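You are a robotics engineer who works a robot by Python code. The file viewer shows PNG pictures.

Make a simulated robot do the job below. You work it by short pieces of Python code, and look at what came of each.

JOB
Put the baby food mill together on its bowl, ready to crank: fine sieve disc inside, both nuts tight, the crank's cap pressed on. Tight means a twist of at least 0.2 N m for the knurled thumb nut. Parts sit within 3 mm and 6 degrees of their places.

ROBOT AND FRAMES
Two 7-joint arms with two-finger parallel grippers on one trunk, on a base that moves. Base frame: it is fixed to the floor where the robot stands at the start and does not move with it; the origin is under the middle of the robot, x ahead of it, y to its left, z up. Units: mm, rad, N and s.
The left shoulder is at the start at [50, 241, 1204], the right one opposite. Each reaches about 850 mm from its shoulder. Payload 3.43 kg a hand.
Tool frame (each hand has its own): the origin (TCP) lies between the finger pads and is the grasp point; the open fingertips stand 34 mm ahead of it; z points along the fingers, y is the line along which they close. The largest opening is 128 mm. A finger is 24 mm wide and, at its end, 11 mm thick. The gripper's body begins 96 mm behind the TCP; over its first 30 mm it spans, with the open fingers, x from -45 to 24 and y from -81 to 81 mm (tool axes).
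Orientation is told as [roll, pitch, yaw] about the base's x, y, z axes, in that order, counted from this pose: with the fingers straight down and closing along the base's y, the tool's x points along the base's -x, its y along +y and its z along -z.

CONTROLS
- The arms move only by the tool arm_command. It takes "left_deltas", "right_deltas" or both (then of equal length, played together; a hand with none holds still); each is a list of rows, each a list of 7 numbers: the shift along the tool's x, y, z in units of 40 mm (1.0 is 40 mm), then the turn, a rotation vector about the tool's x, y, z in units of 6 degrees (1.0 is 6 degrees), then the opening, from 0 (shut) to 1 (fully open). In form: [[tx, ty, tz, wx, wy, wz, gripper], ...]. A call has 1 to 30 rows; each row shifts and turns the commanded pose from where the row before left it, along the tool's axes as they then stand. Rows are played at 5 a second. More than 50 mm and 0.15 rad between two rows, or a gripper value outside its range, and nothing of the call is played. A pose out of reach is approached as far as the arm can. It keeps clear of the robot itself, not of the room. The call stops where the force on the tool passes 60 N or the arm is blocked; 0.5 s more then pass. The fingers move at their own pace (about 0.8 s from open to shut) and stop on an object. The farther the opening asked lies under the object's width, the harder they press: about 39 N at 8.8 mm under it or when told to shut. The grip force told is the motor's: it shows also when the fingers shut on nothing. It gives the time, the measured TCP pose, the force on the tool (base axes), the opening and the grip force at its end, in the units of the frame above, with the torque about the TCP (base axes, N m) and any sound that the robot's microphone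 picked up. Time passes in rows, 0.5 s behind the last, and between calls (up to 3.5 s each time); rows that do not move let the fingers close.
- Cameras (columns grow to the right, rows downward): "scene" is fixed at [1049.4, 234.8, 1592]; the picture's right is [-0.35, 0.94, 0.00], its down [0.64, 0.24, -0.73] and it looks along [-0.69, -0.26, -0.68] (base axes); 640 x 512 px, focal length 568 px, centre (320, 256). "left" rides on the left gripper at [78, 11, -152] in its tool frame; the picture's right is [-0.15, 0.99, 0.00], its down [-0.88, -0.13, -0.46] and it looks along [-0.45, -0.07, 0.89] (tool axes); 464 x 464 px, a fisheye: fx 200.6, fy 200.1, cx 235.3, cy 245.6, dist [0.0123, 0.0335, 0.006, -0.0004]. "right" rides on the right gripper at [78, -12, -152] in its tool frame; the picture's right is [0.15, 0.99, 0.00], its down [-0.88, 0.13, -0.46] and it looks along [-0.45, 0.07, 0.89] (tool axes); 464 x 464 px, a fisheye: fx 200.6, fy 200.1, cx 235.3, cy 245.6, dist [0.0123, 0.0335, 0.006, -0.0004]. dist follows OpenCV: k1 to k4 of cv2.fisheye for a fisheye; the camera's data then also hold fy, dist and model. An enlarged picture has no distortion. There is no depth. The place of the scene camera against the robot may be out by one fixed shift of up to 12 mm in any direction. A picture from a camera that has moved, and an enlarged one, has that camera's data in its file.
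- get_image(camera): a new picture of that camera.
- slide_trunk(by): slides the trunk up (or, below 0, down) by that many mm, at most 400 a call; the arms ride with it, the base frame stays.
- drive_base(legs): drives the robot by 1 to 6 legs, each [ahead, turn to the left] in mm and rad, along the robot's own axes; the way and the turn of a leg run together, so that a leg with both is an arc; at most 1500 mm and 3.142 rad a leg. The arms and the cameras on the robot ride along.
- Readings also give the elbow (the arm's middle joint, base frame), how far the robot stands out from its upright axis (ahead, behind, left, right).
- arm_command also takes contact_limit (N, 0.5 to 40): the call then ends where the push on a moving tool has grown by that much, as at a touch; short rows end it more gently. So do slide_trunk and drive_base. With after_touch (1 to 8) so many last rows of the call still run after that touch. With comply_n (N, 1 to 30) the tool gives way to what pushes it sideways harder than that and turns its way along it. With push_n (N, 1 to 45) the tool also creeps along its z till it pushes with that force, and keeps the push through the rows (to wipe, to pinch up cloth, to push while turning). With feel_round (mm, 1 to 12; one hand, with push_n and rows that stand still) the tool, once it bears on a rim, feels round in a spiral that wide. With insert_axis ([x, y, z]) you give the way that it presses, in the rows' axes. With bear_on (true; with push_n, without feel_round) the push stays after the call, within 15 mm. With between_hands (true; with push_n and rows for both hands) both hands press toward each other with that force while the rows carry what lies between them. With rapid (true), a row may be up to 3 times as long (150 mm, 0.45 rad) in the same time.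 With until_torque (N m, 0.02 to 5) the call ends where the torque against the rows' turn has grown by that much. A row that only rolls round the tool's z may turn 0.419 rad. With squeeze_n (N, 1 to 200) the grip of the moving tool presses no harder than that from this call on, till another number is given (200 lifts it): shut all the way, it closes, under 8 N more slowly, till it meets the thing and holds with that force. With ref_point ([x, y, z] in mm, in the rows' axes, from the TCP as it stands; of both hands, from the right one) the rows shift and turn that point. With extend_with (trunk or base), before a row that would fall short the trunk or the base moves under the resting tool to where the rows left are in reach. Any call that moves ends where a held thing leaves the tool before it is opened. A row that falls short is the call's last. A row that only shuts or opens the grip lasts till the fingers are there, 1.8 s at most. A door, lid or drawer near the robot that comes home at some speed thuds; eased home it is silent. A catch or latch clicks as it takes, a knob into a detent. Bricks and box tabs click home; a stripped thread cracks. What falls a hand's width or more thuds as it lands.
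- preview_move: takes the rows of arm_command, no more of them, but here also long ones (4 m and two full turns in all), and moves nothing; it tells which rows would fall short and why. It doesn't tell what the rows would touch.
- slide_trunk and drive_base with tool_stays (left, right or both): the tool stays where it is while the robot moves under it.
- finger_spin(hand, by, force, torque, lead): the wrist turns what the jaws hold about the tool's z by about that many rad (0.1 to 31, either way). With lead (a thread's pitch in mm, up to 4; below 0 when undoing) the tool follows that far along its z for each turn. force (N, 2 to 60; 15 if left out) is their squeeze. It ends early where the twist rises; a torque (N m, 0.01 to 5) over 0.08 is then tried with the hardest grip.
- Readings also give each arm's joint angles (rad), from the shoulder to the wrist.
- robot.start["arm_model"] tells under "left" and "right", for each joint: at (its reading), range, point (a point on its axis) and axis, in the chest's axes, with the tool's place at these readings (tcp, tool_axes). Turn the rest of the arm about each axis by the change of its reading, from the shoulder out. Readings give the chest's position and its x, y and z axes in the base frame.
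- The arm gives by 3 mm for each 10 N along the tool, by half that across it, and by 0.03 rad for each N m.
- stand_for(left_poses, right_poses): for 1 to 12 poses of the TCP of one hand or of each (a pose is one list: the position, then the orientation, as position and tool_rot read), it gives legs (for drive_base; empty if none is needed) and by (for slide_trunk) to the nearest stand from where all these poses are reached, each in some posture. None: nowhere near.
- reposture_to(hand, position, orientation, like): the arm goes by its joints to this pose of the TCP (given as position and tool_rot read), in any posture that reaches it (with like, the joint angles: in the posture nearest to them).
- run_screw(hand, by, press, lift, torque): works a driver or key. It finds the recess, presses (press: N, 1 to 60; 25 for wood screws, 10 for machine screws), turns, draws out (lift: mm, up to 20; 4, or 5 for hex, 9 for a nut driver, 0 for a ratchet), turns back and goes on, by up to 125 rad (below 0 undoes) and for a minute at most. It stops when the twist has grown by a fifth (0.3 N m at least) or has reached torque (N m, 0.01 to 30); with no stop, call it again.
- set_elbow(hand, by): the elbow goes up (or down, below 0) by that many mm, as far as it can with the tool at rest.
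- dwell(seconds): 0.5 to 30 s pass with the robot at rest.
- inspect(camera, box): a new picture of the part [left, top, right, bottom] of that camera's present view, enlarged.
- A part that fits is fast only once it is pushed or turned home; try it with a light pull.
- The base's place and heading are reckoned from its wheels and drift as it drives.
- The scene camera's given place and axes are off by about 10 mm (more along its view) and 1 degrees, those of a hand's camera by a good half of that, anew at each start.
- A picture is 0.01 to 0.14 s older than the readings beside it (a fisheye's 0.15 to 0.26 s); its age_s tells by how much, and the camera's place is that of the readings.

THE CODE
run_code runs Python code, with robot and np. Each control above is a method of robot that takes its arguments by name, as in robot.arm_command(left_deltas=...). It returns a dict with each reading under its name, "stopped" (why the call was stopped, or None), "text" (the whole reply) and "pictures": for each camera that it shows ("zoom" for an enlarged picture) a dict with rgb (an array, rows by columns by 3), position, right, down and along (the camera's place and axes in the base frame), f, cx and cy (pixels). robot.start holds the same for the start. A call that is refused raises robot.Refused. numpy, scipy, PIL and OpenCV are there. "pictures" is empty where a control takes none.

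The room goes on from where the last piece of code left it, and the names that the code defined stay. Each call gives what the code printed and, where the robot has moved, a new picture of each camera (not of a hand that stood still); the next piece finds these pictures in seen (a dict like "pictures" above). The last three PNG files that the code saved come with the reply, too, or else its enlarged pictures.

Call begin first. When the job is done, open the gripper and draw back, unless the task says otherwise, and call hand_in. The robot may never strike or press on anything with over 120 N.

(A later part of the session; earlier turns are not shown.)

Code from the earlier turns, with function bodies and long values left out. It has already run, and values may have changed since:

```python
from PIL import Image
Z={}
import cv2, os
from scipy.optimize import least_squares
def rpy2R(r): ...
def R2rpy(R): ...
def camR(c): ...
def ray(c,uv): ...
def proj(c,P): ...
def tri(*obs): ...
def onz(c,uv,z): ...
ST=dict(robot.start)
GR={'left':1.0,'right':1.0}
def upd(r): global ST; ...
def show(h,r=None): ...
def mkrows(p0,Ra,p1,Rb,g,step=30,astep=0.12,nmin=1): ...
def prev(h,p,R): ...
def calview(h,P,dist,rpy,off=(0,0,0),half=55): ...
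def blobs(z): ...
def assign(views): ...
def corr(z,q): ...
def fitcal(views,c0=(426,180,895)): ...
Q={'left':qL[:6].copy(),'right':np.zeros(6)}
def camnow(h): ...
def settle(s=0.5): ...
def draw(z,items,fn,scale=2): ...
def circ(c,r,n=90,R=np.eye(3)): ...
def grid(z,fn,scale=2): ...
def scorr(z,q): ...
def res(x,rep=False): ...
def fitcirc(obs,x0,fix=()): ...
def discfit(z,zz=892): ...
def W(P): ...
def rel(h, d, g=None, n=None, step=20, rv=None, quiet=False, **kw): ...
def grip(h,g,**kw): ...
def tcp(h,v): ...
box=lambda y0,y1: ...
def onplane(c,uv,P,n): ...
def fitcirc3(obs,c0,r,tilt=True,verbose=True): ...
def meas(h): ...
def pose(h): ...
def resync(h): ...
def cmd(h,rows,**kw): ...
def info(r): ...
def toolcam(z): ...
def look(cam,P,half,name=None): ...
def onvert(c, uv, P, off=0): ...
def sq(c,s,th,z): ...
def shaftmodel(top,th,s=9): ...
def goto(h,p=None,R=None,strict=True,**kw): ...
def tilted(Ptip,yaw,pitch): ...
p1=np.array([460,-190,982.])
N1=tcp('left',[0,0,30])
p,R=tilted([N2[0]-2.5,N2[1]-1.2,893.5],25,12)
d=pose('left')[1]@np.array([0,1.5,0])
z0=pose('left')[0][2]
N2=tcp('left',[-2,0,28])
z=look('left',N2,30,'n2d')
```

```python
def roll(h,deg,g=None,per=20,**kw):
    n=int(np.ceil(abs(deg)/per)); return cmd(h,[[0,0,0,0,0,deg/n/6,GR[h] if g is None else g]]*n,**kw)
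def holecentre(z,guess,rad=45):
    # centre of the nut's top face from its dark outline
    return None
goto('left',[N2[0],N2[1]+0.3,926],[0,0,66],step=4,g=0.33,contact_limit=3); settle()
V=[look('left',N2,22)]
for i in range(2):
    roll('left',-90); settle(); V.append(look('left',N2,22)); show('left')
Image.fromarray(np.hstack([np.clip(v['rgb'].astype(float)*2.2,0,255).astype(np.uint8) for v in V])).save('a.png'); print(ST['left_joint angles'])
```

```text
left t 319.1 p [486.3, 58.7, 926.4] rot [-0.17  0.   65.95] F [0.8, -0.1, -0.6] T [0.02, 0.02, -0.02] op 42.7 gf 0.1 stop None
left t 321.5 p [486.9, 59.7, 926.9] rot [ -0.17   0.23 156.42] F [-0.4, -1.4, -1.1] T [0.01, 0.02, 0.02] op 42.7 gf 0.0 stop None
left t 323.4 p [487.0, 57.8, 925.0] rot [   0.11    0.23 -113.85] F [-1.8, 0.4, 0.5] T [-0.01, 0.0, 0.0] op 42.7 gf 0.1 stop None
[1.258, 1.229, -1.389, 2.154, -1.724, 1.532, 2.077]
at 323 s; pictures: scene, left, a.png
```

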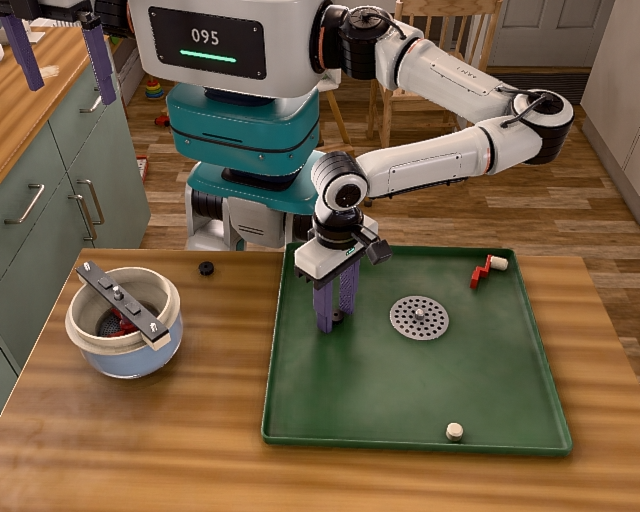

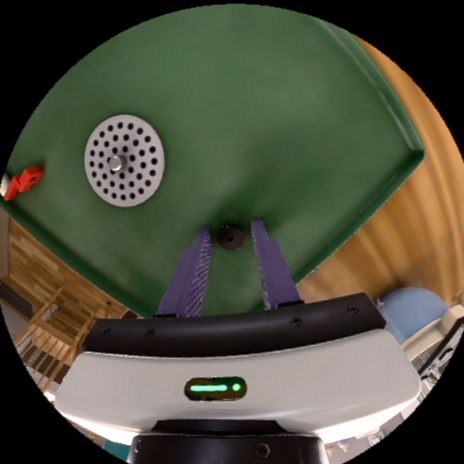

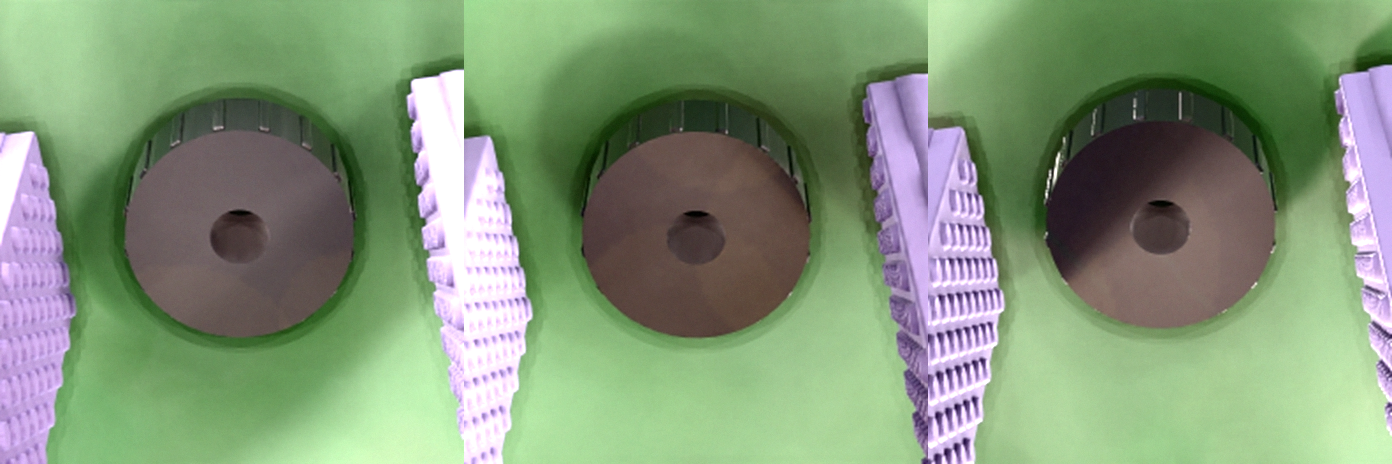

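```python
ps=[onz(toolcam(v),uv,24.5) for v,uv in zip(V,[(240,237),(696-464,238),(1160-928,227.5)])]; print(ps)
print('dia',np.linalg.norm(onz(toolcam(V[0]),(125,237),24.5)-onz(toolcam(V[0]),(354,237),24.5)))
AXL=(ps[0]+ps[2])/2; print('axis',AXL,'offset at yaw 66',ps[0]-AXL)
roll('left',180); 
d=pose('left')[1]@((ps[0]-AXL)*[1,1,0]); rel('left',d); settle()
v=look('left',N2,22); Image.fromarray(np.clip(v['rgb'].astype(float)*2.2,0,255).astype(np.uint8)).save('a.png')
grip('left',0.0,squeeze_n=20); settle()
rel('left',[0,0,40],step=8); settle(); show('left')
v2=look('left',tcp('left',[0,0,24.5]),22,'n2h'); draw(v2,[circ(tcp('left',[0,0,24.5]),12.8)],'b.png',2)
```

```text
[array([-0.45,  0.63, 24.5 ]), array([-0.06,  0.73, 24.5 ]), array([ 0.27, -0.18, 24.5 ])]
dia 26.090844020489328
axis [-0.09  0.22 24.5 ] offset at yaw 66 [-0.36  0.41  0.  ]
left t 325.9 p [485.8, 59.1, 926.5] rot [-0.29  0.11 66.  ] F [0.0, 0.0, 0.0] T [0.02, -0.02, 0.02] op 42.7 gf 0.0 stop None
left t 328.2 p [485.7, 59.1, 926.4] rot [-0.29  0.11 66.12] F [-0.5, 0.1, 0.1] T [0.01, -0.03, 0.03] op 23.4 gf 17.7 stop None
left t 330.1 p [487.4, 59.1, 967.2] rot [-0.29  0.11 66.12] F [-0.5, 0.7, 0.2] T [0.06, 0.0, 0.0] op 23.4 gf 18.2 stop None
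left t 330.6 p [487.5, 59.0, 967.0] rot [-0.29  0.11 66.12] F [0.5, -0.2, 0.0] T [0.01, 0.01, 0.02] op 23.4 gf 18.6 stop None
at 331 s; pictures: scene, left, a.png, b.png
```

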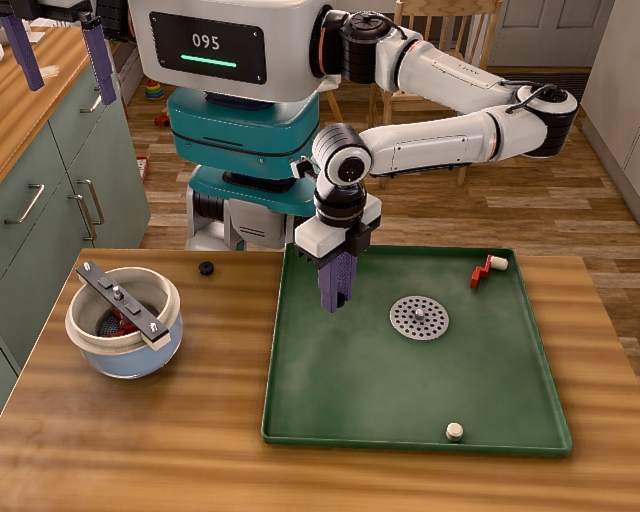

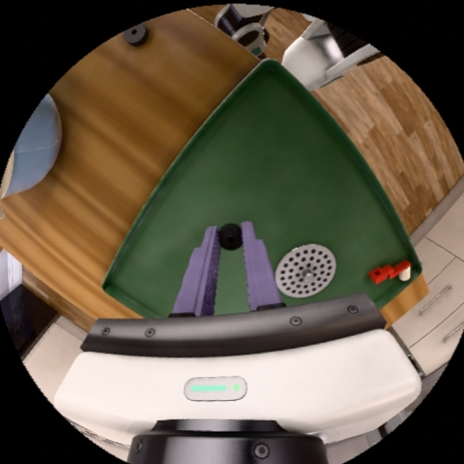

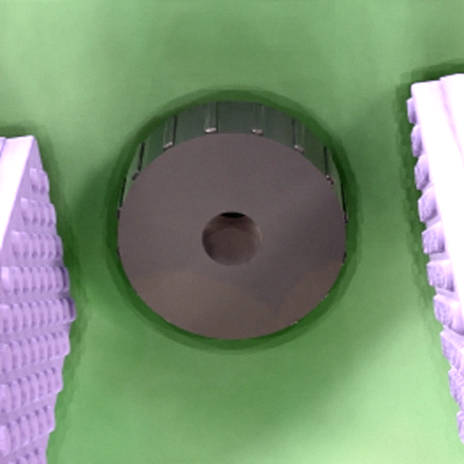

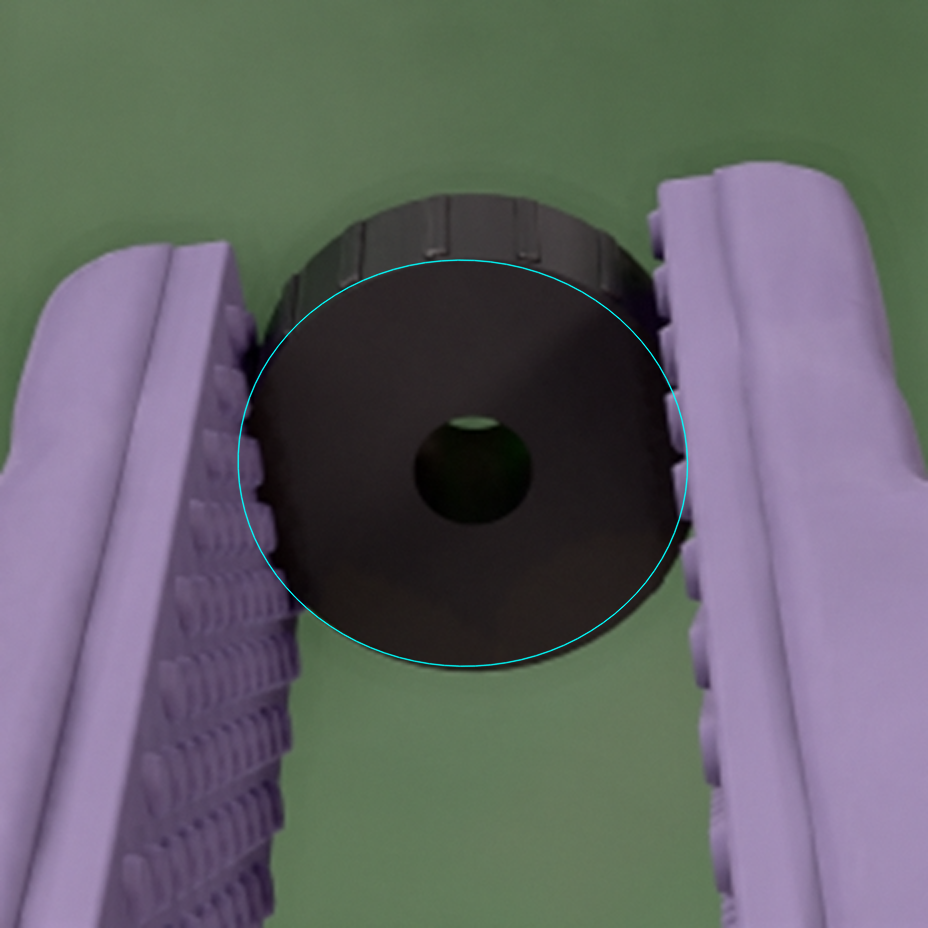

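```python
resync('right'); N1=np.array([453.5,-191.3,897.5])
VR=[]
goto('right',[N1[0],N1[1],1085],[0,0,0]); settle(); VR.append(look('right',N1,30)); VRt=look('right',tcp('right',[0,0,34]),80)
for i in range(2):
    roll('right',-90); settle(); VR.append(look('right',N1,30)); show('right')
print(ST['right_joint angles'],ST['right_elbow'])
Image.fromarray(np.hstack([np.clip(v['rgb'].astype(float)*1.8,0,255).astype(np.uint8) for v in VR])).save('a.png'); grid(VRt,'b.png',2)
```

```text
right t 332.9 p [452.9, -190.6, 1081.4] rot [-0.17  0.11 -0.17] F [-0.5, -0.6, -0.2] T [-0.02, -0.02, 0.03] op 127.8 gf 0.1 stop None
right t 335.2 p [451.7, -190.7, 1082.8] rot [-0.11 -0.23 89.9 ] F [-0.3, 0.0, -0.7] T [0.0, -0.01, 0.03] op 127.8 gf 0.1 stop None
right t 337.2 p [452.1, -191.1, 1082.8] rot [ -0.06   0.23 179.85] F [0.0, -0.3, -0.4] T [-0.03, -0.05, -0.03] op 127.8 gf 0.0 stop None
[1.754, 0.068, -1.368, 1.74, 1.785, -1.749, -1.431] [472.2, -487.5, 1260.0]
at 337 s; pictures: scene, right, a.png, b.png
```

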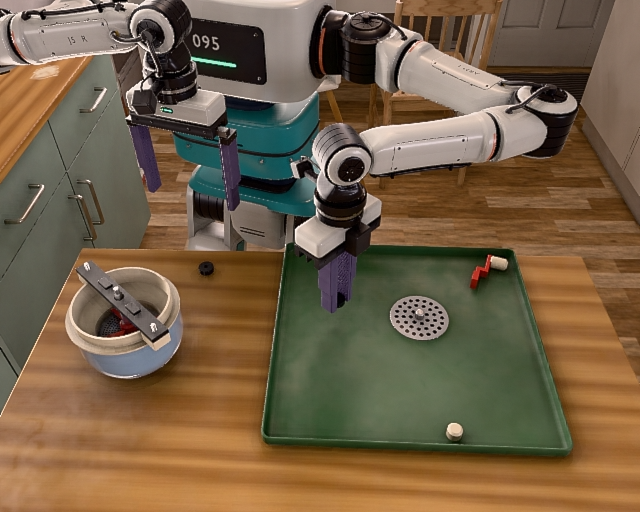

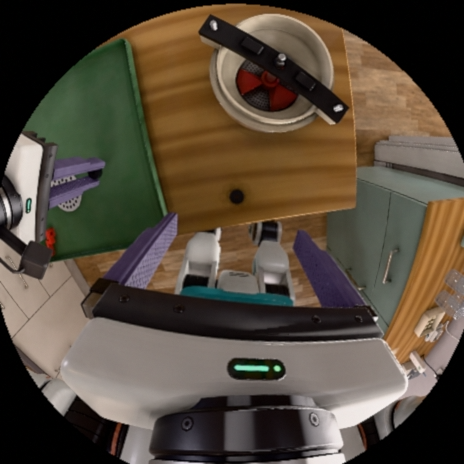

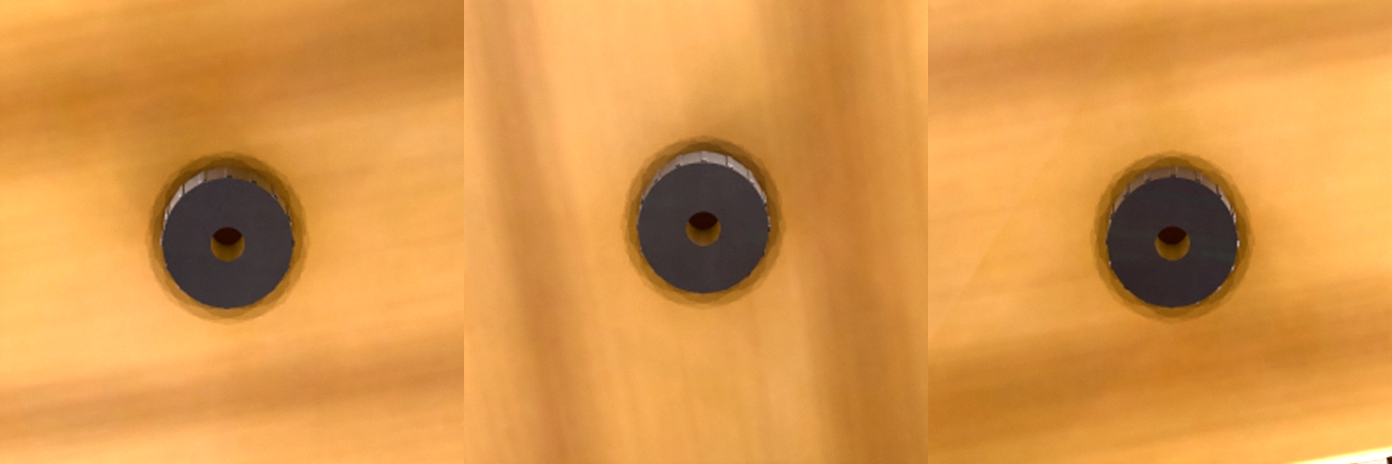

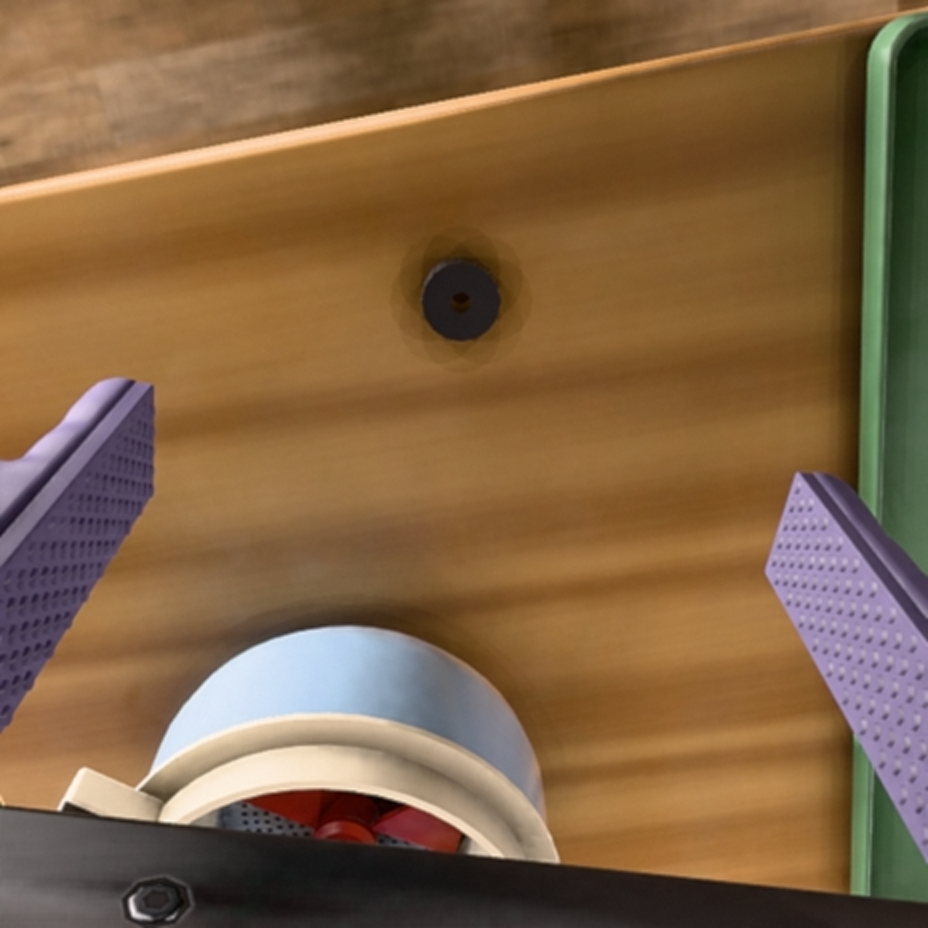

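```python
goto('right',[N1[0],N1[1],940],[0,0,180],g=0.35,step=20); settle(); VR2=[look('right',N1,22)]
for i in range(2):
    roll('right',90); settle(); VR2.append(look('right',N1,22)); show('right')
Image.fromarray(np.hstack([np.clip(v['rgb'].astype(float)*1.8,0,255).astype(np.uint8) for v in VR2])).save('a.png')
```

```text
right t 339.1 p [453.0, -190.6, 940.1] rot [  0.06   0.11 179.85] F [-0.5, -0.3, -0.2] T [-0.02, -0.01, 0.03] op 44.9 gf 0.1 stop None
right t 341.6 p [454.6, -189.5, 941.8] rot [-0.06 -0.06 89.9 ] F [0.1, -1.2, 0.2] T [-0.02, 0.02, -0.01] op 44.9 gf 0.0 stop None
right t 343.6 p [454.6, -189.0, 941.4] rot [ 0.    0.   -0.34] F [-0.3, -0.7, 0.1] T [-0.01, -0.01, -0.03] op 44.9 gf 0.0 stop None
at 344 s; pictures: scene, right, a.png
```

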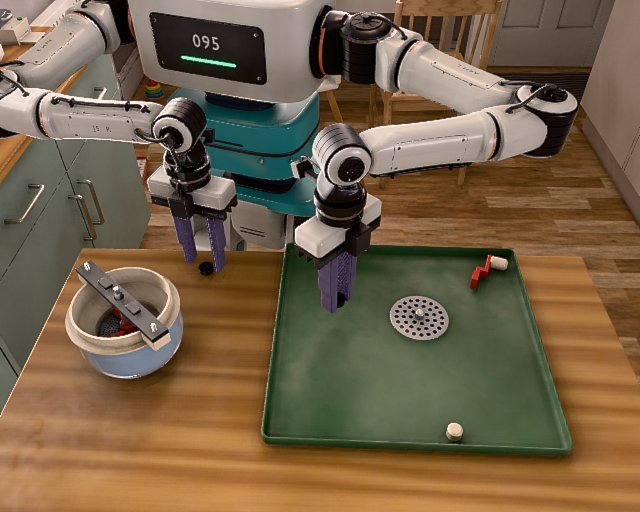

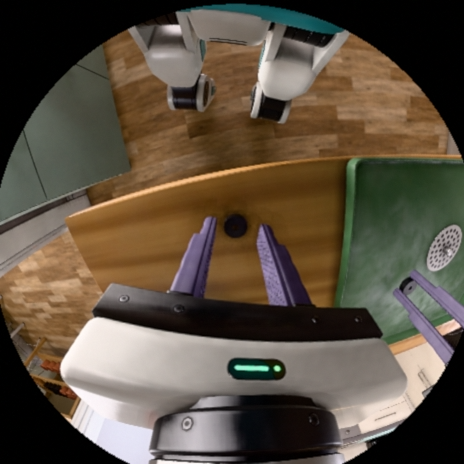

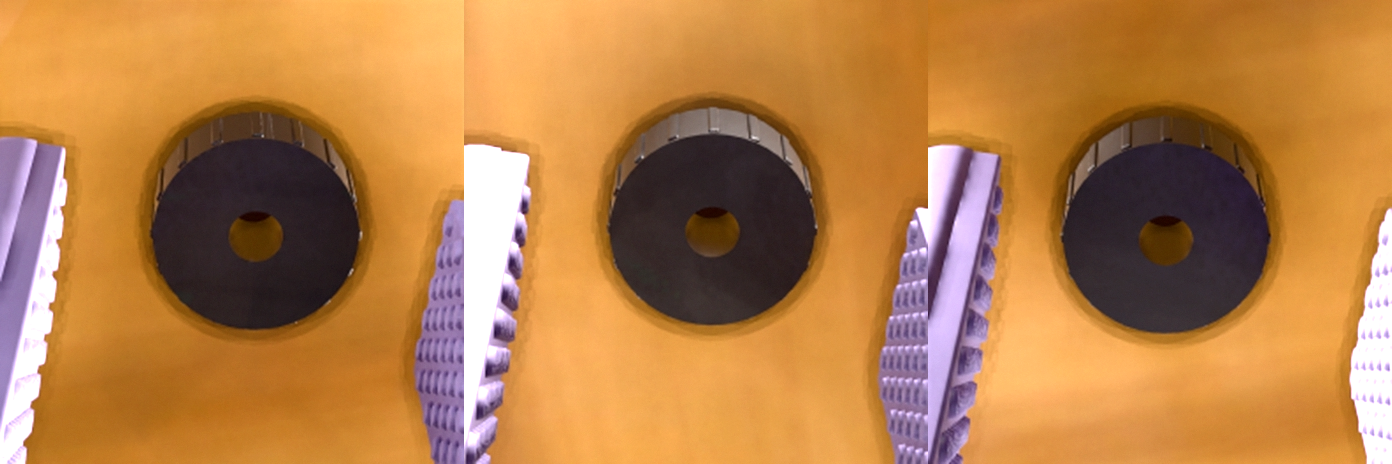

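```python
obsH=[(VR[0],(228,244.5),0),(VR[1],(703.5-464,228.5),90),(VR[2],(1172.5-928,243.5),180)]
obsL=[(VR2[0],(256,236.5),180),(VR2[1],(712.5-464,232),90),(VR2[2],(1166.5-928,240.5),0)]
tipobs=[((154,386),(11.8,-65,34)),((800,473),(11.8,65,34)),((154,496),(-13.2,-65,34)),((765,572),(-11.4,65,34))]
def rs(x):
    Q['right']=x[:6]; o=[]
    for obs,off,zz in((obsH,x[6:8],1083.5-897.5),(obsL,x[8:10],940.6-897.5)):
        for v,uv,yaw in obs:
            P=rpy2R(np.radians([0,0,yaw])).T@np.r_[off,0]; o+=list((onz(toolcam(v),uv,zz)[:2]-P[:2])/0.3)
    for uv,P in tipobs: o+=list((onz(toolcam(VRt),np.array(uv)/2,34)[:2]-P[:2])/0.5)
    return np.r_[o,x[:3]/6,x[3:6]/0.012]
f2=least_squares(rs,np.zeros(10)); print(rs(f2.x)); Q['right']=f2.x[:6].copy(); print(f2.x[:3],np.degrees(f2.x[3:6]),f2.x[6:])
print('dia',np.linalg.norm(onz(toolcam(VR2[0]),(153,236),43)-onz(toolcam(VR2[0]),(360,236),43)))
N1=np.r_[pose('right')[0][:2]+f2.x[8:10],897.5]; print(N1)
m=Z['m2']; SR=onz(m,(402/2,131/2),1018); SL=onz(m,(508/2,786/2),1018); SM=onz(m,(462/2,524/2),1027); print(SR,SL,SM)
ub=(SL-SR)/np.linalg.norm(SL-SR); YB=np.degrees(np.arctan2(ub[1],ub[0])); print(YB,np.linalg.norm(SL-SR))
goto('right',[N1[0],N1[1]-30,1090],[0,0,0],step=25)
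Ph=SR-ub*2; Ph[2]=996
for yaw,pit in((YB,-35),(YB+180,35)):
    p,R=tilted(Ph,yaw,pit); print(p,prev('right',p+[0,0,60],R))
```

```text
[-0.85  1.33  2.34 -0.63 -1.48 -1.01  0.39 -0.53 -0.18  0.47 -0.08 -0.71 -1.37  0.2  -0.01  1.    1.29  0.81 -0.22 -0.15  0.81 -0.74 -1.4  -0.6  -0.46 -0.27]
[ 4.84 -4.46 -8.4 ] [-0.41 -0.31 -0.19] [ 0.44 -1.97 -0.13 -1.65]
dia 26.249489409508385
[ 453.73 -191.94  897.5 ]
[ 611.02 -285.57 1018.  ] [ 677.87 -132.58 1018.  ] [ 644.96 -208.6  1027.  ]
66.39768630093594 166.9580281614012
right t 345.4 p [453.5, -221.4, 1090.7] rot [ 0.11  0.   -0.23] F [-0.1, 0.1, 0.3] T [0.02, 0.0, -0.01] op 44.9 gf 0.1 stop None
[ 602.41 -305.27 1023.85] every row is in reach
[ 602.41 -305.27 1023.85] every row is in reach
at 345 s; pictures: scene, right
```

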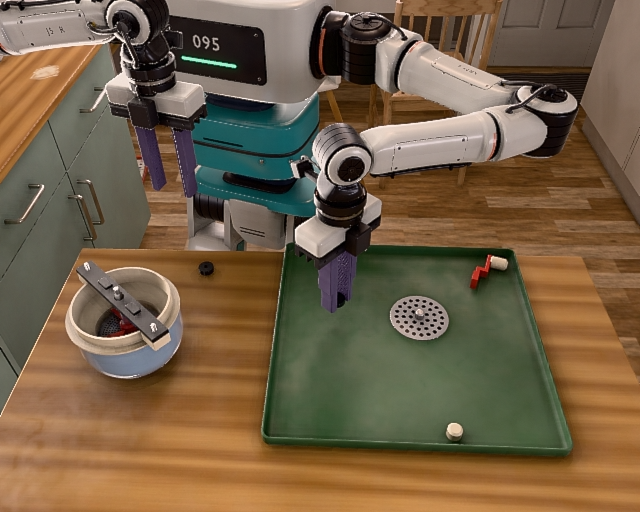

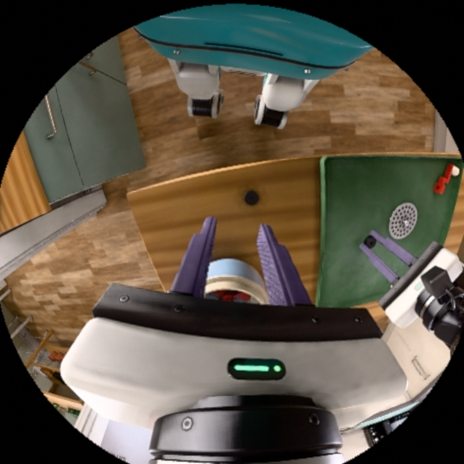

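```python
pH,RH=tilted(Ph,YB,-35)
goto('right',[560,-340,1110],[0,-15,40],g=0.33)
goto('right',pH-RH[:,2]*50,RH,step=20); settle()
z=look('right',SR+[0,0,-12],45,'h1')
lat=np.array([-ub[1],ub[0],0])
def bridgebox(S,sgn): 
    c=S.copy(); c[2]=1008.5; return np.array([c+sgn*ub*(-30)+lat*13,c+sgn*ub*14+lat*13,c+sgn*ub*14-lat*13,c+sgn*ub*(-30)-lat*13])
draw(z,[SR,bridgebox(SR,-1)],'a.png',2); print(ST['right_joint angles'],ST['right_elbow'])
```

```text
right t 347.3 p [559.6, -339.0, 1109.0] rot [  0.34 -15.13  39.94] F [0.2, 0.3, 1.4] T [-0.03, -0.03, -0.02] op 42.0 gf 0.0 stop None
right t 348.7 p [591.6, -333.0, 1065.6] rot [ -0.23 -34.89  66.75] F [-0.4, 0.0, -1.0] T [0.03, 0.01, 0.01] op 42.0 gf 0.1 stop None
[1.382, 0.834, -1.162, 1.957, 1.593, -1.258, -0.072] [386.6, -700.3, 1174.2]
at 349 s; pictures: scene, right, a.png
```

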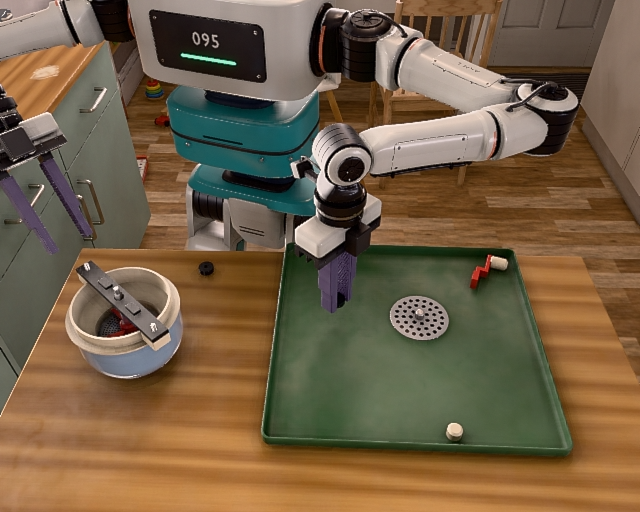

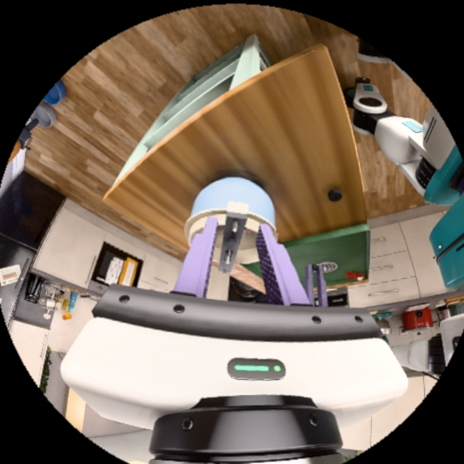

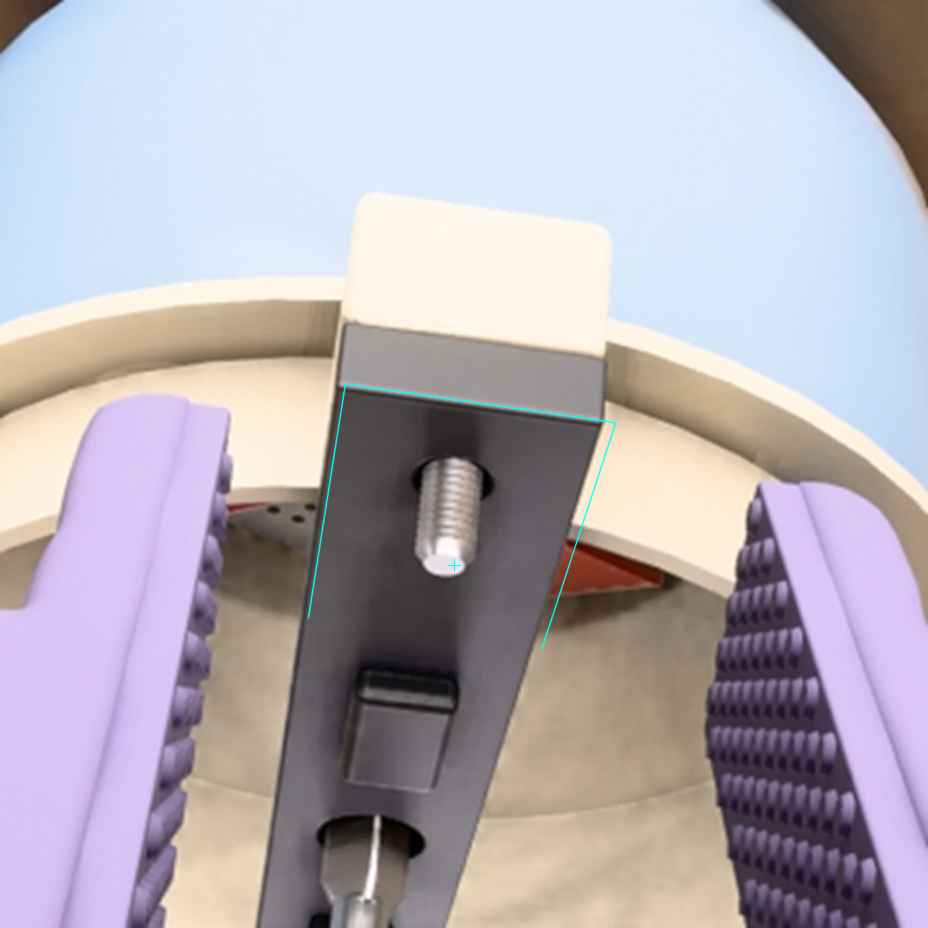

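```python
goto('right',pH-0.8*lat,RH,step=5,contact_limit=3); settle()
z=look('right',SR+[0,0,-12],35,'h2'); draw(z,[SR,bridgebox(SR,-1)],'a.png',2)
zs=look('scene',SR+[0,0,-12],45)
grid(zs,'b.png',1)
```

```text
right t 351.8 p [602.0, -306.2, 1023.6] rot [  0.   -34.78  66.58] F [-0.2, 0.3, -0.3] T [0.02, -0.02, -0.01] op 42.0 gf 0.0 stop None
at 352 s; pictures: scene, right, a.png, b.png
```

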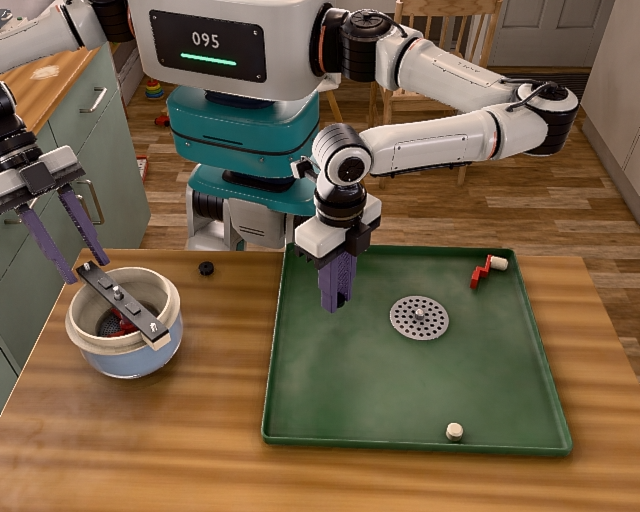

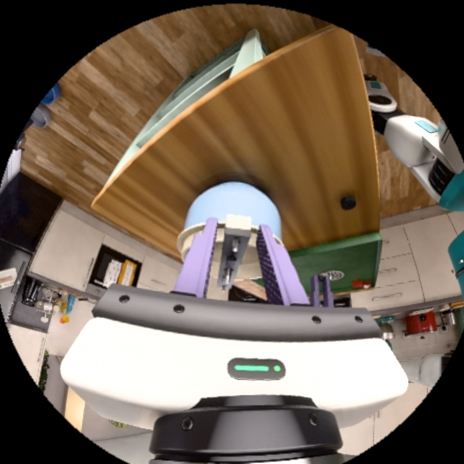

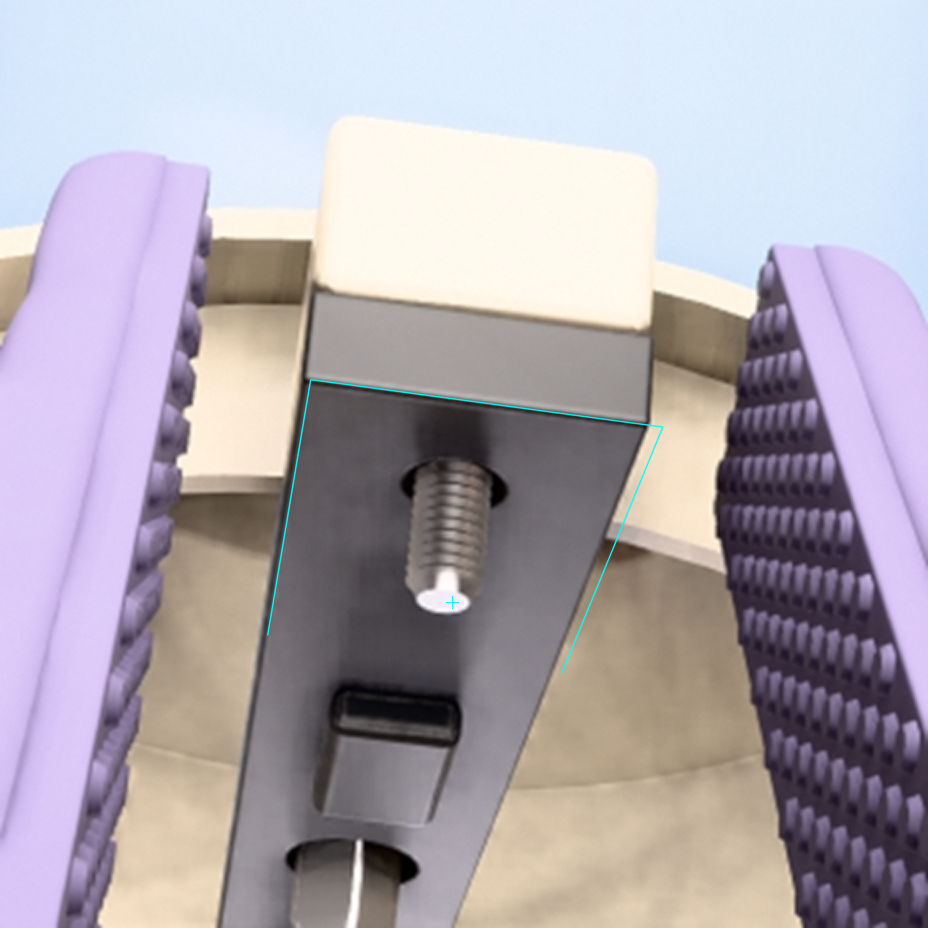

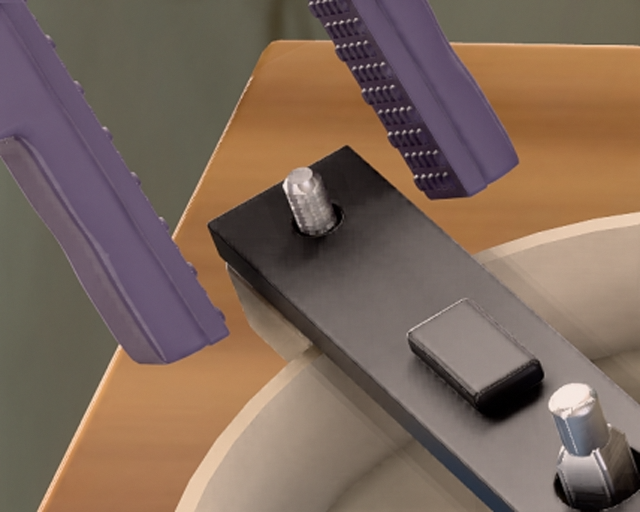

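```python
grip('right',0.23); grip('right',0.0,squeeze_n=25); settle(1); show('right')
rel('left',[0,0,125],step=25)
goto('left',[SL[0],SL[1],1092],[0,0,90],step=20)
goto('left',[SL[0],SL[1],1075],[0,0,90],step=8); settle(); show('left'); show('right')
z=look('left',SL+[0,0,8],28,'nl1'); zs=look('scene',SL+[0,0,8],35,'nl1s'); zr=look('right',SL+[0,0,8],40,'nl1r')
print(ST['left_joint angles'])
```

```text
right t 353.3 p [601.9, -306.3, 1023.8] rot [  0.   -34.78  66.58] F [-0.6, 0.1, 0.4] T [0.0, 0.01, 0.02] op 29.0 gf 0.0 stop None
right t 354.3 p [602.0, -306.3, 1023.8] rot [  0.   -34.78  66.58] F [0.0, 0.6, 0.4] T [-0.04, -0.02, 0.01] op 26.1 gf 23.4 stop None
right t 355.3 p [602.0, -306.3, 1023.8] rot [  0.   -34.78  66.58] F [-0.6, 0.9, -0.8] T [-0.02, 0.02, 0.01] op 25.6 gf 23.6 stop None
left t 356.8 p [486.8, 59.7, 1092.4] rot [-0.17  0.23 66.12] F [-0.4, 0.5, 0.4] T [-0.02, 0.0, 0.01] op 23.4 gf 18.3 stop None
left t 360.1 p [677.6, -132.8, 1091.9] rot [-0.34 -0.29 89.95] F [-0.4, 0.6, 0.8] T [-0.01, -0.02, 0.04] op 23.4 gf 18.2 stop None
left t 361.2 p [678.0, -132.7, 1075.4] rot [ 0.29  0.06 90.01] F [-0.1, 0.6, -0.3] T [0.02, 0.0, -0.03] op 23.4 gf 18.6 stop None
left t 361.7 p [677.7, -132.7, 1075.3] rot [ 0.29  0.06 90.01] F [0.2, 0.5, 0.1] T [-0.05, -0.01, 0.03] op 23.4 gf 18.1 stop None
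right t 361.7 p [602.0, -306.3, 1023.8] rot [ -0.06 -34.78  66.63] F [0.1, -0.3, 0.2] T [-0.03, 0.0, 0.03] op 25.6 gf 23.3 stop None
[1.726, 0.311, -1.478, 1.141, -1.492, 1.761, -0.724]
at 362 s; pictures: scene, right, left, 458_zoom.png, 459_zoom.png, 460_zoom.png
```

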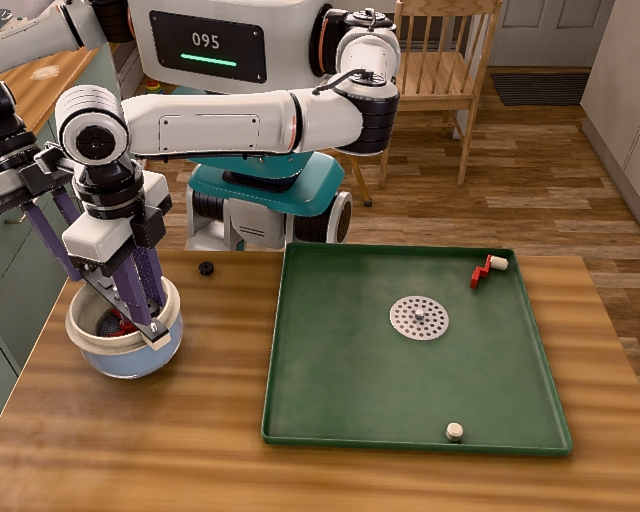

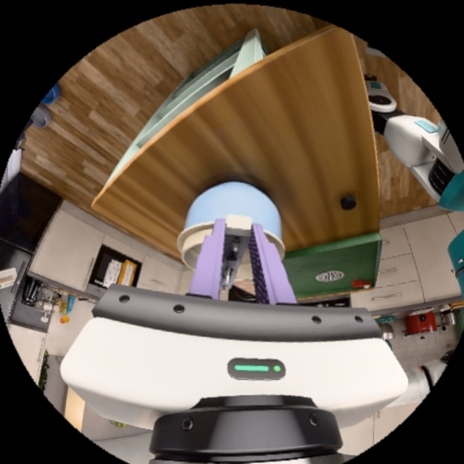

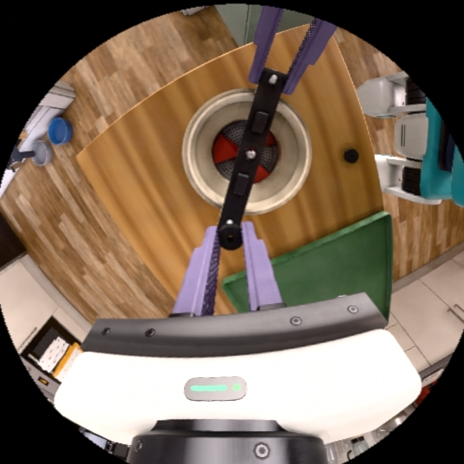

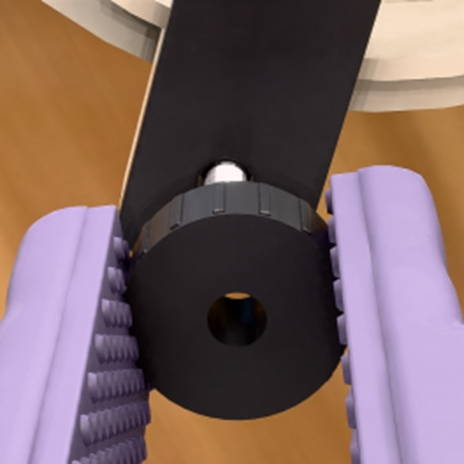

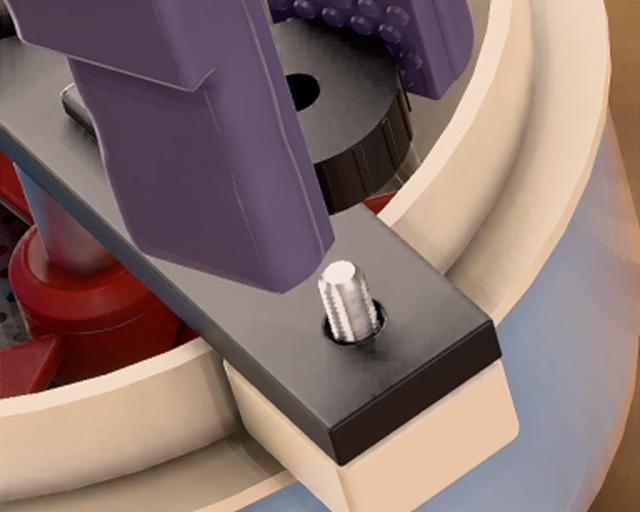

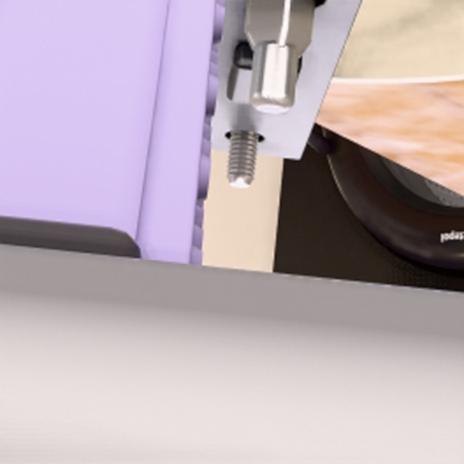

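```python
zt=pose('left')[0][2]; c=toolcam(Z['nl1'])
print('stud near edge',onz(c,(226,162),zt-1008.5),'sides',onz(c,(203,182),zt-1009.5),onz(c,(247,182),zt-1009.5),'nut',onz(c,(237,320),24.5))
dv=pose('left')[1]@np.array([-10,0,0]); rel('left',dv); settle()
z=look('left',SL+[0,0,0],22,'nl2'); grid(z,'a.png',2); print(pose('left')[0])
```

```text
stud near edge [ 3.45 -1.04 66.6 ] sides [ 1.44 -4.47 65.6 ] [ 0.59  1.39 65.6 ] nut [-0.23  0.26 24.5 ]
left t 362.2 p [677.2, -123.1, 1073.4] rot [ 0.17  0.06 90.01] F [1.2, -1.0, 0.0] T [0.02, 0.01, -0.02] op 23.4 gf 18.3 stop None
[ 677.73 -122.73 1074.67]
at 363 s; pictures: scene, left, a.png
```

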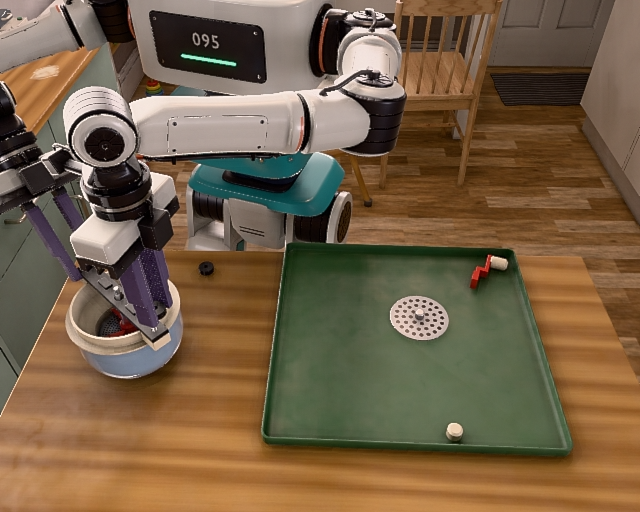

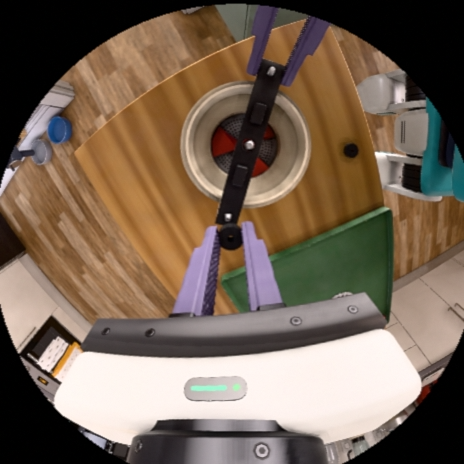

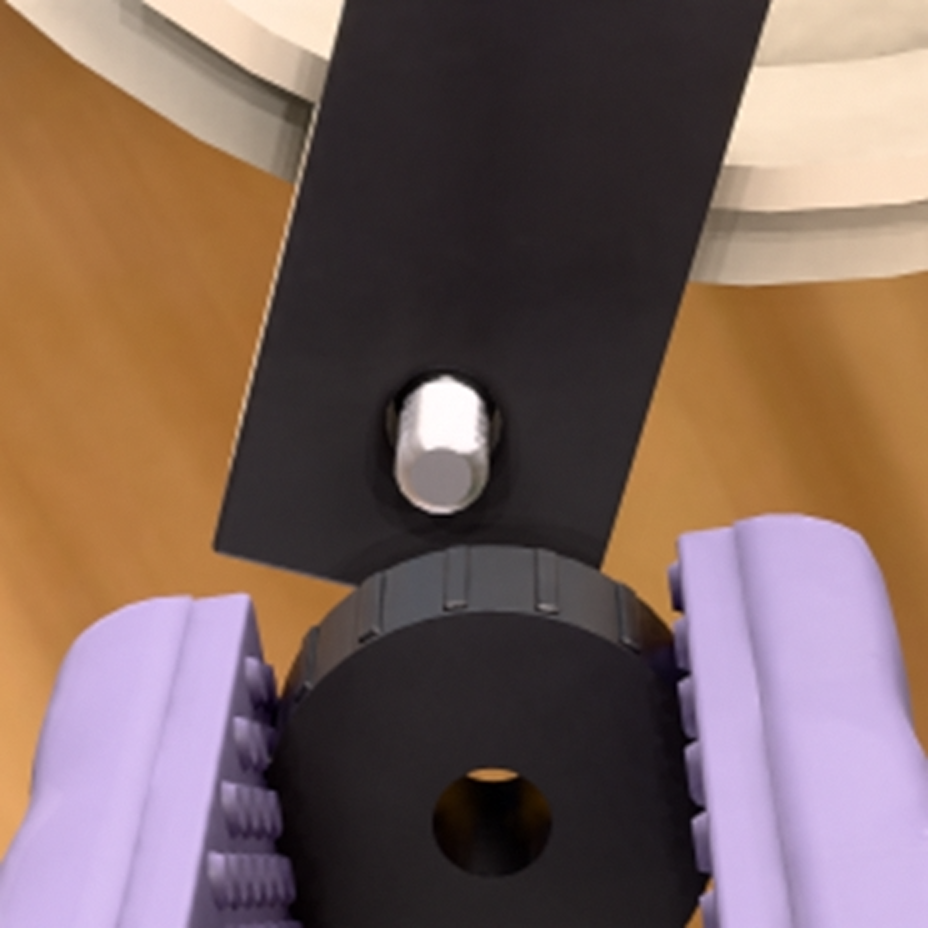

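```python
zt=pose('left')[0][2]; c=toolcam(Z['nl2'])
st=onz(c,(441/2,477/2),zt-1018); print('stud',st)
za=look('left',SM,20,'ref1'); 
d=pose('left')[1]@np.array([st[0]+0.23,st[1]-0.26,0]); rel('left',[d[0],d[1],0]); rel('left',[0,0,1057.5-pose('left')[0][2]],step=4,contact_limit=3); settle(); show('left')
zb_=look('left',SM,20,'ref2'); zt2=pose('left')[0][2]
Image.fromarray(np.hstack([za['rgb'],zb_['rgb']])).save('a.png')
zs=look('scene',SL+[0,0,3],30,'nl3s'); zr=look('right',SL+[0,0,0],25,'nl3r'); grid(zs,'b.png',1); grid(zr,'c.png',1)
```

```text
stud [ 9.37 -1.87 56.67]
left t 363.2 p [679.1, -132.6, 1074.1] rot [ 0.29  0.   90.01] F [-1.0, 0.2, -0.1] T [0.02, -0.04, -0.02] op 23.4 gf 17.8 stop None
left t 364.6 p [680.7, -131.9, 1057.5] rot [ 0.29  0.   90.01] F [-0.4, 0.4, 0.0] T [0.01, -0.01, 0.03] op 23.4 gf 18.5 stop None
left t 365.1 p [680.6, -131.9, 1057.8] rot [ 0.29  0.   90.01] F [0.0, -0.5, -0.2] T [0.02, 0.01, 0.02] op 23.4 gf 17.8 stop None
at 365 s; pictures: scene, left, a.png, b.png, c.png
```

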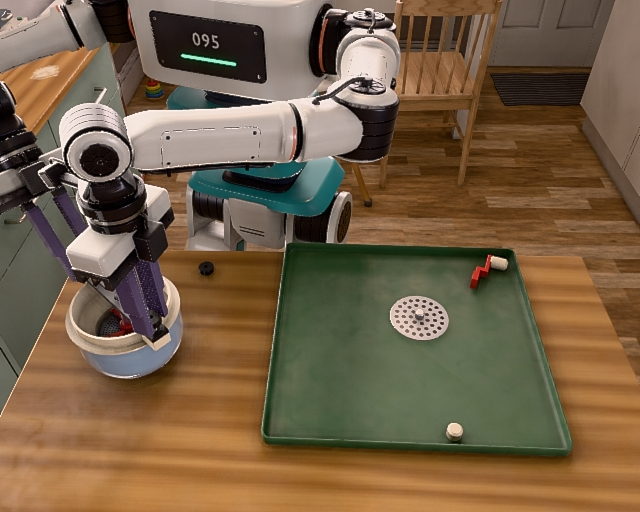

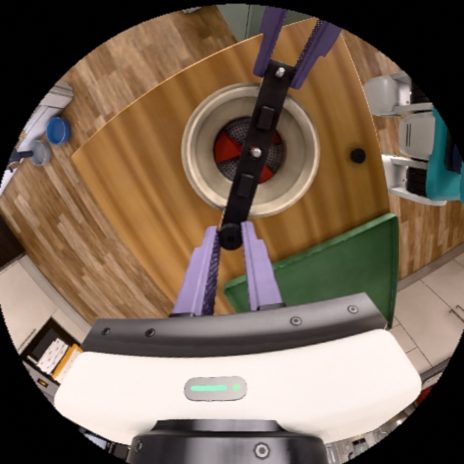

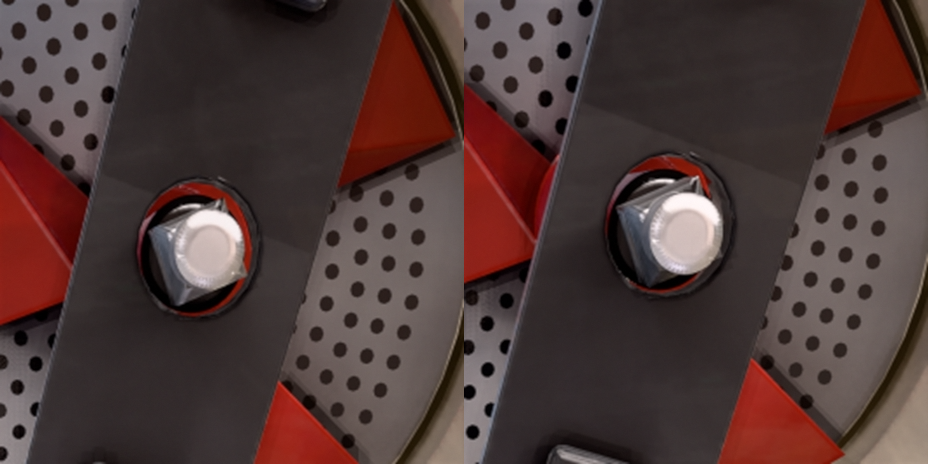

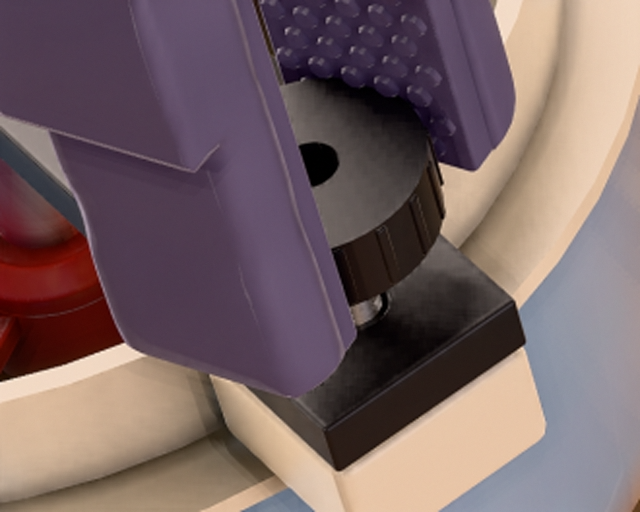

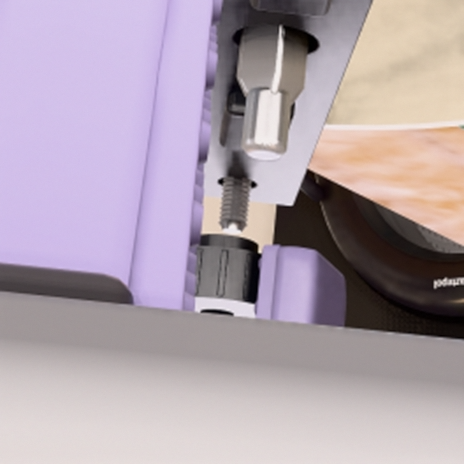

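```python
a1=onz(toolcam(za),(211,245),zt-1026.5); a2=onz(toolcam(zb_),(688-464,234),zt2-1026.5)
now=st+(a2-a1); print(a1,a2,'stud now',now)
# side views: nut's hole (top) against stud axis
for nm,cam,hole,stud in[('right',zr,(216,314),(232,229)),('scene',zs,(313,164),None)]:
    if stud is None:
        s_=onz(Z['nl1s'],(339,270),1018)
    else: s_=onvert(cam,stud,SL)
    h_=onvert(cam,hole,s_); n=cam['position']-s_; n[2]=0; n/=np.linalg.norm(n); t=np.array([-n[1],n[0],0])
    print(nm,h_-s_,'across',t,(h_-s_)@t,'in tool',pose('left')[1].T@t)
```

```text
[86.26 31.36 48.17] [77.77 35.27 31.  ] stud now [ 0.88  2.05 39.5 ]
right [ 1.26 -0.48 17.14] across [ 0.93 -0.35  0.  ] 1.3456238527918523 in tool [ 0.36 -0.93 -0.  ]
scene [-0.1   0.11 13.47] across [-0.69  0.72  0.  ] 0.15081548000042008 in tool [-0.72  0.69  0.  ]
at 365 s; pictures: none, as the robot has not moved
```

```python
def tipfind(z,guess,thr=200):
    g=z['rgb'].min(2); m=(g>thr).astype(np.uint8); m=cv2.morphologyEx(m,cv2.MORPH_OPEN,np.ones((9,9),np.uint8))
    n,l,stt,ce=cv2.connectedComponentsWithStats(m); i=1+np.argmin(np.linalg.norm(ce[1:]-guess,axis=1)); return ce[i]+0.5
d=pose('left')[1]@np.array([1.1,1.6,0]); rel('left',[d[0],d[1],0]); settle()
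zc_=look('left',SM,20,'ref3'); zt3=pose('left')[0][2]
u1,u2,u3=[tipfind(v,(220,240),170) for v in(za,zb_,zc_)]; print(u1,u2,u3)
a1=onz(toolcam(za),u1,zt-1026.5)
print([st+onz(toolcam(v),u,t-1026.5)-a1 for v,u,t in((zb_,u2,zt2),(zc_,u3,zt3))])
zr=look('right',SL+[0,0,0],25,'nl3r')
```

```text
left t 365.7 p [677.7, -133.3, 1057.3] rot [ 0.17  0.   90.01] F [0.2, 0.0, 0.0] T [0.0, -0.03, 0.01] op 23.4 gf 18.1 stop None
[211.3  244.84] [221.23 230.46] [210.39 222.95]
[array([ 1.22,  1.77, 39.5 ]), array([ 0.29, -0.88, 39.45])]
at 366 s; pictures: scene, 476_zoom.png, 477_zoom.png
```

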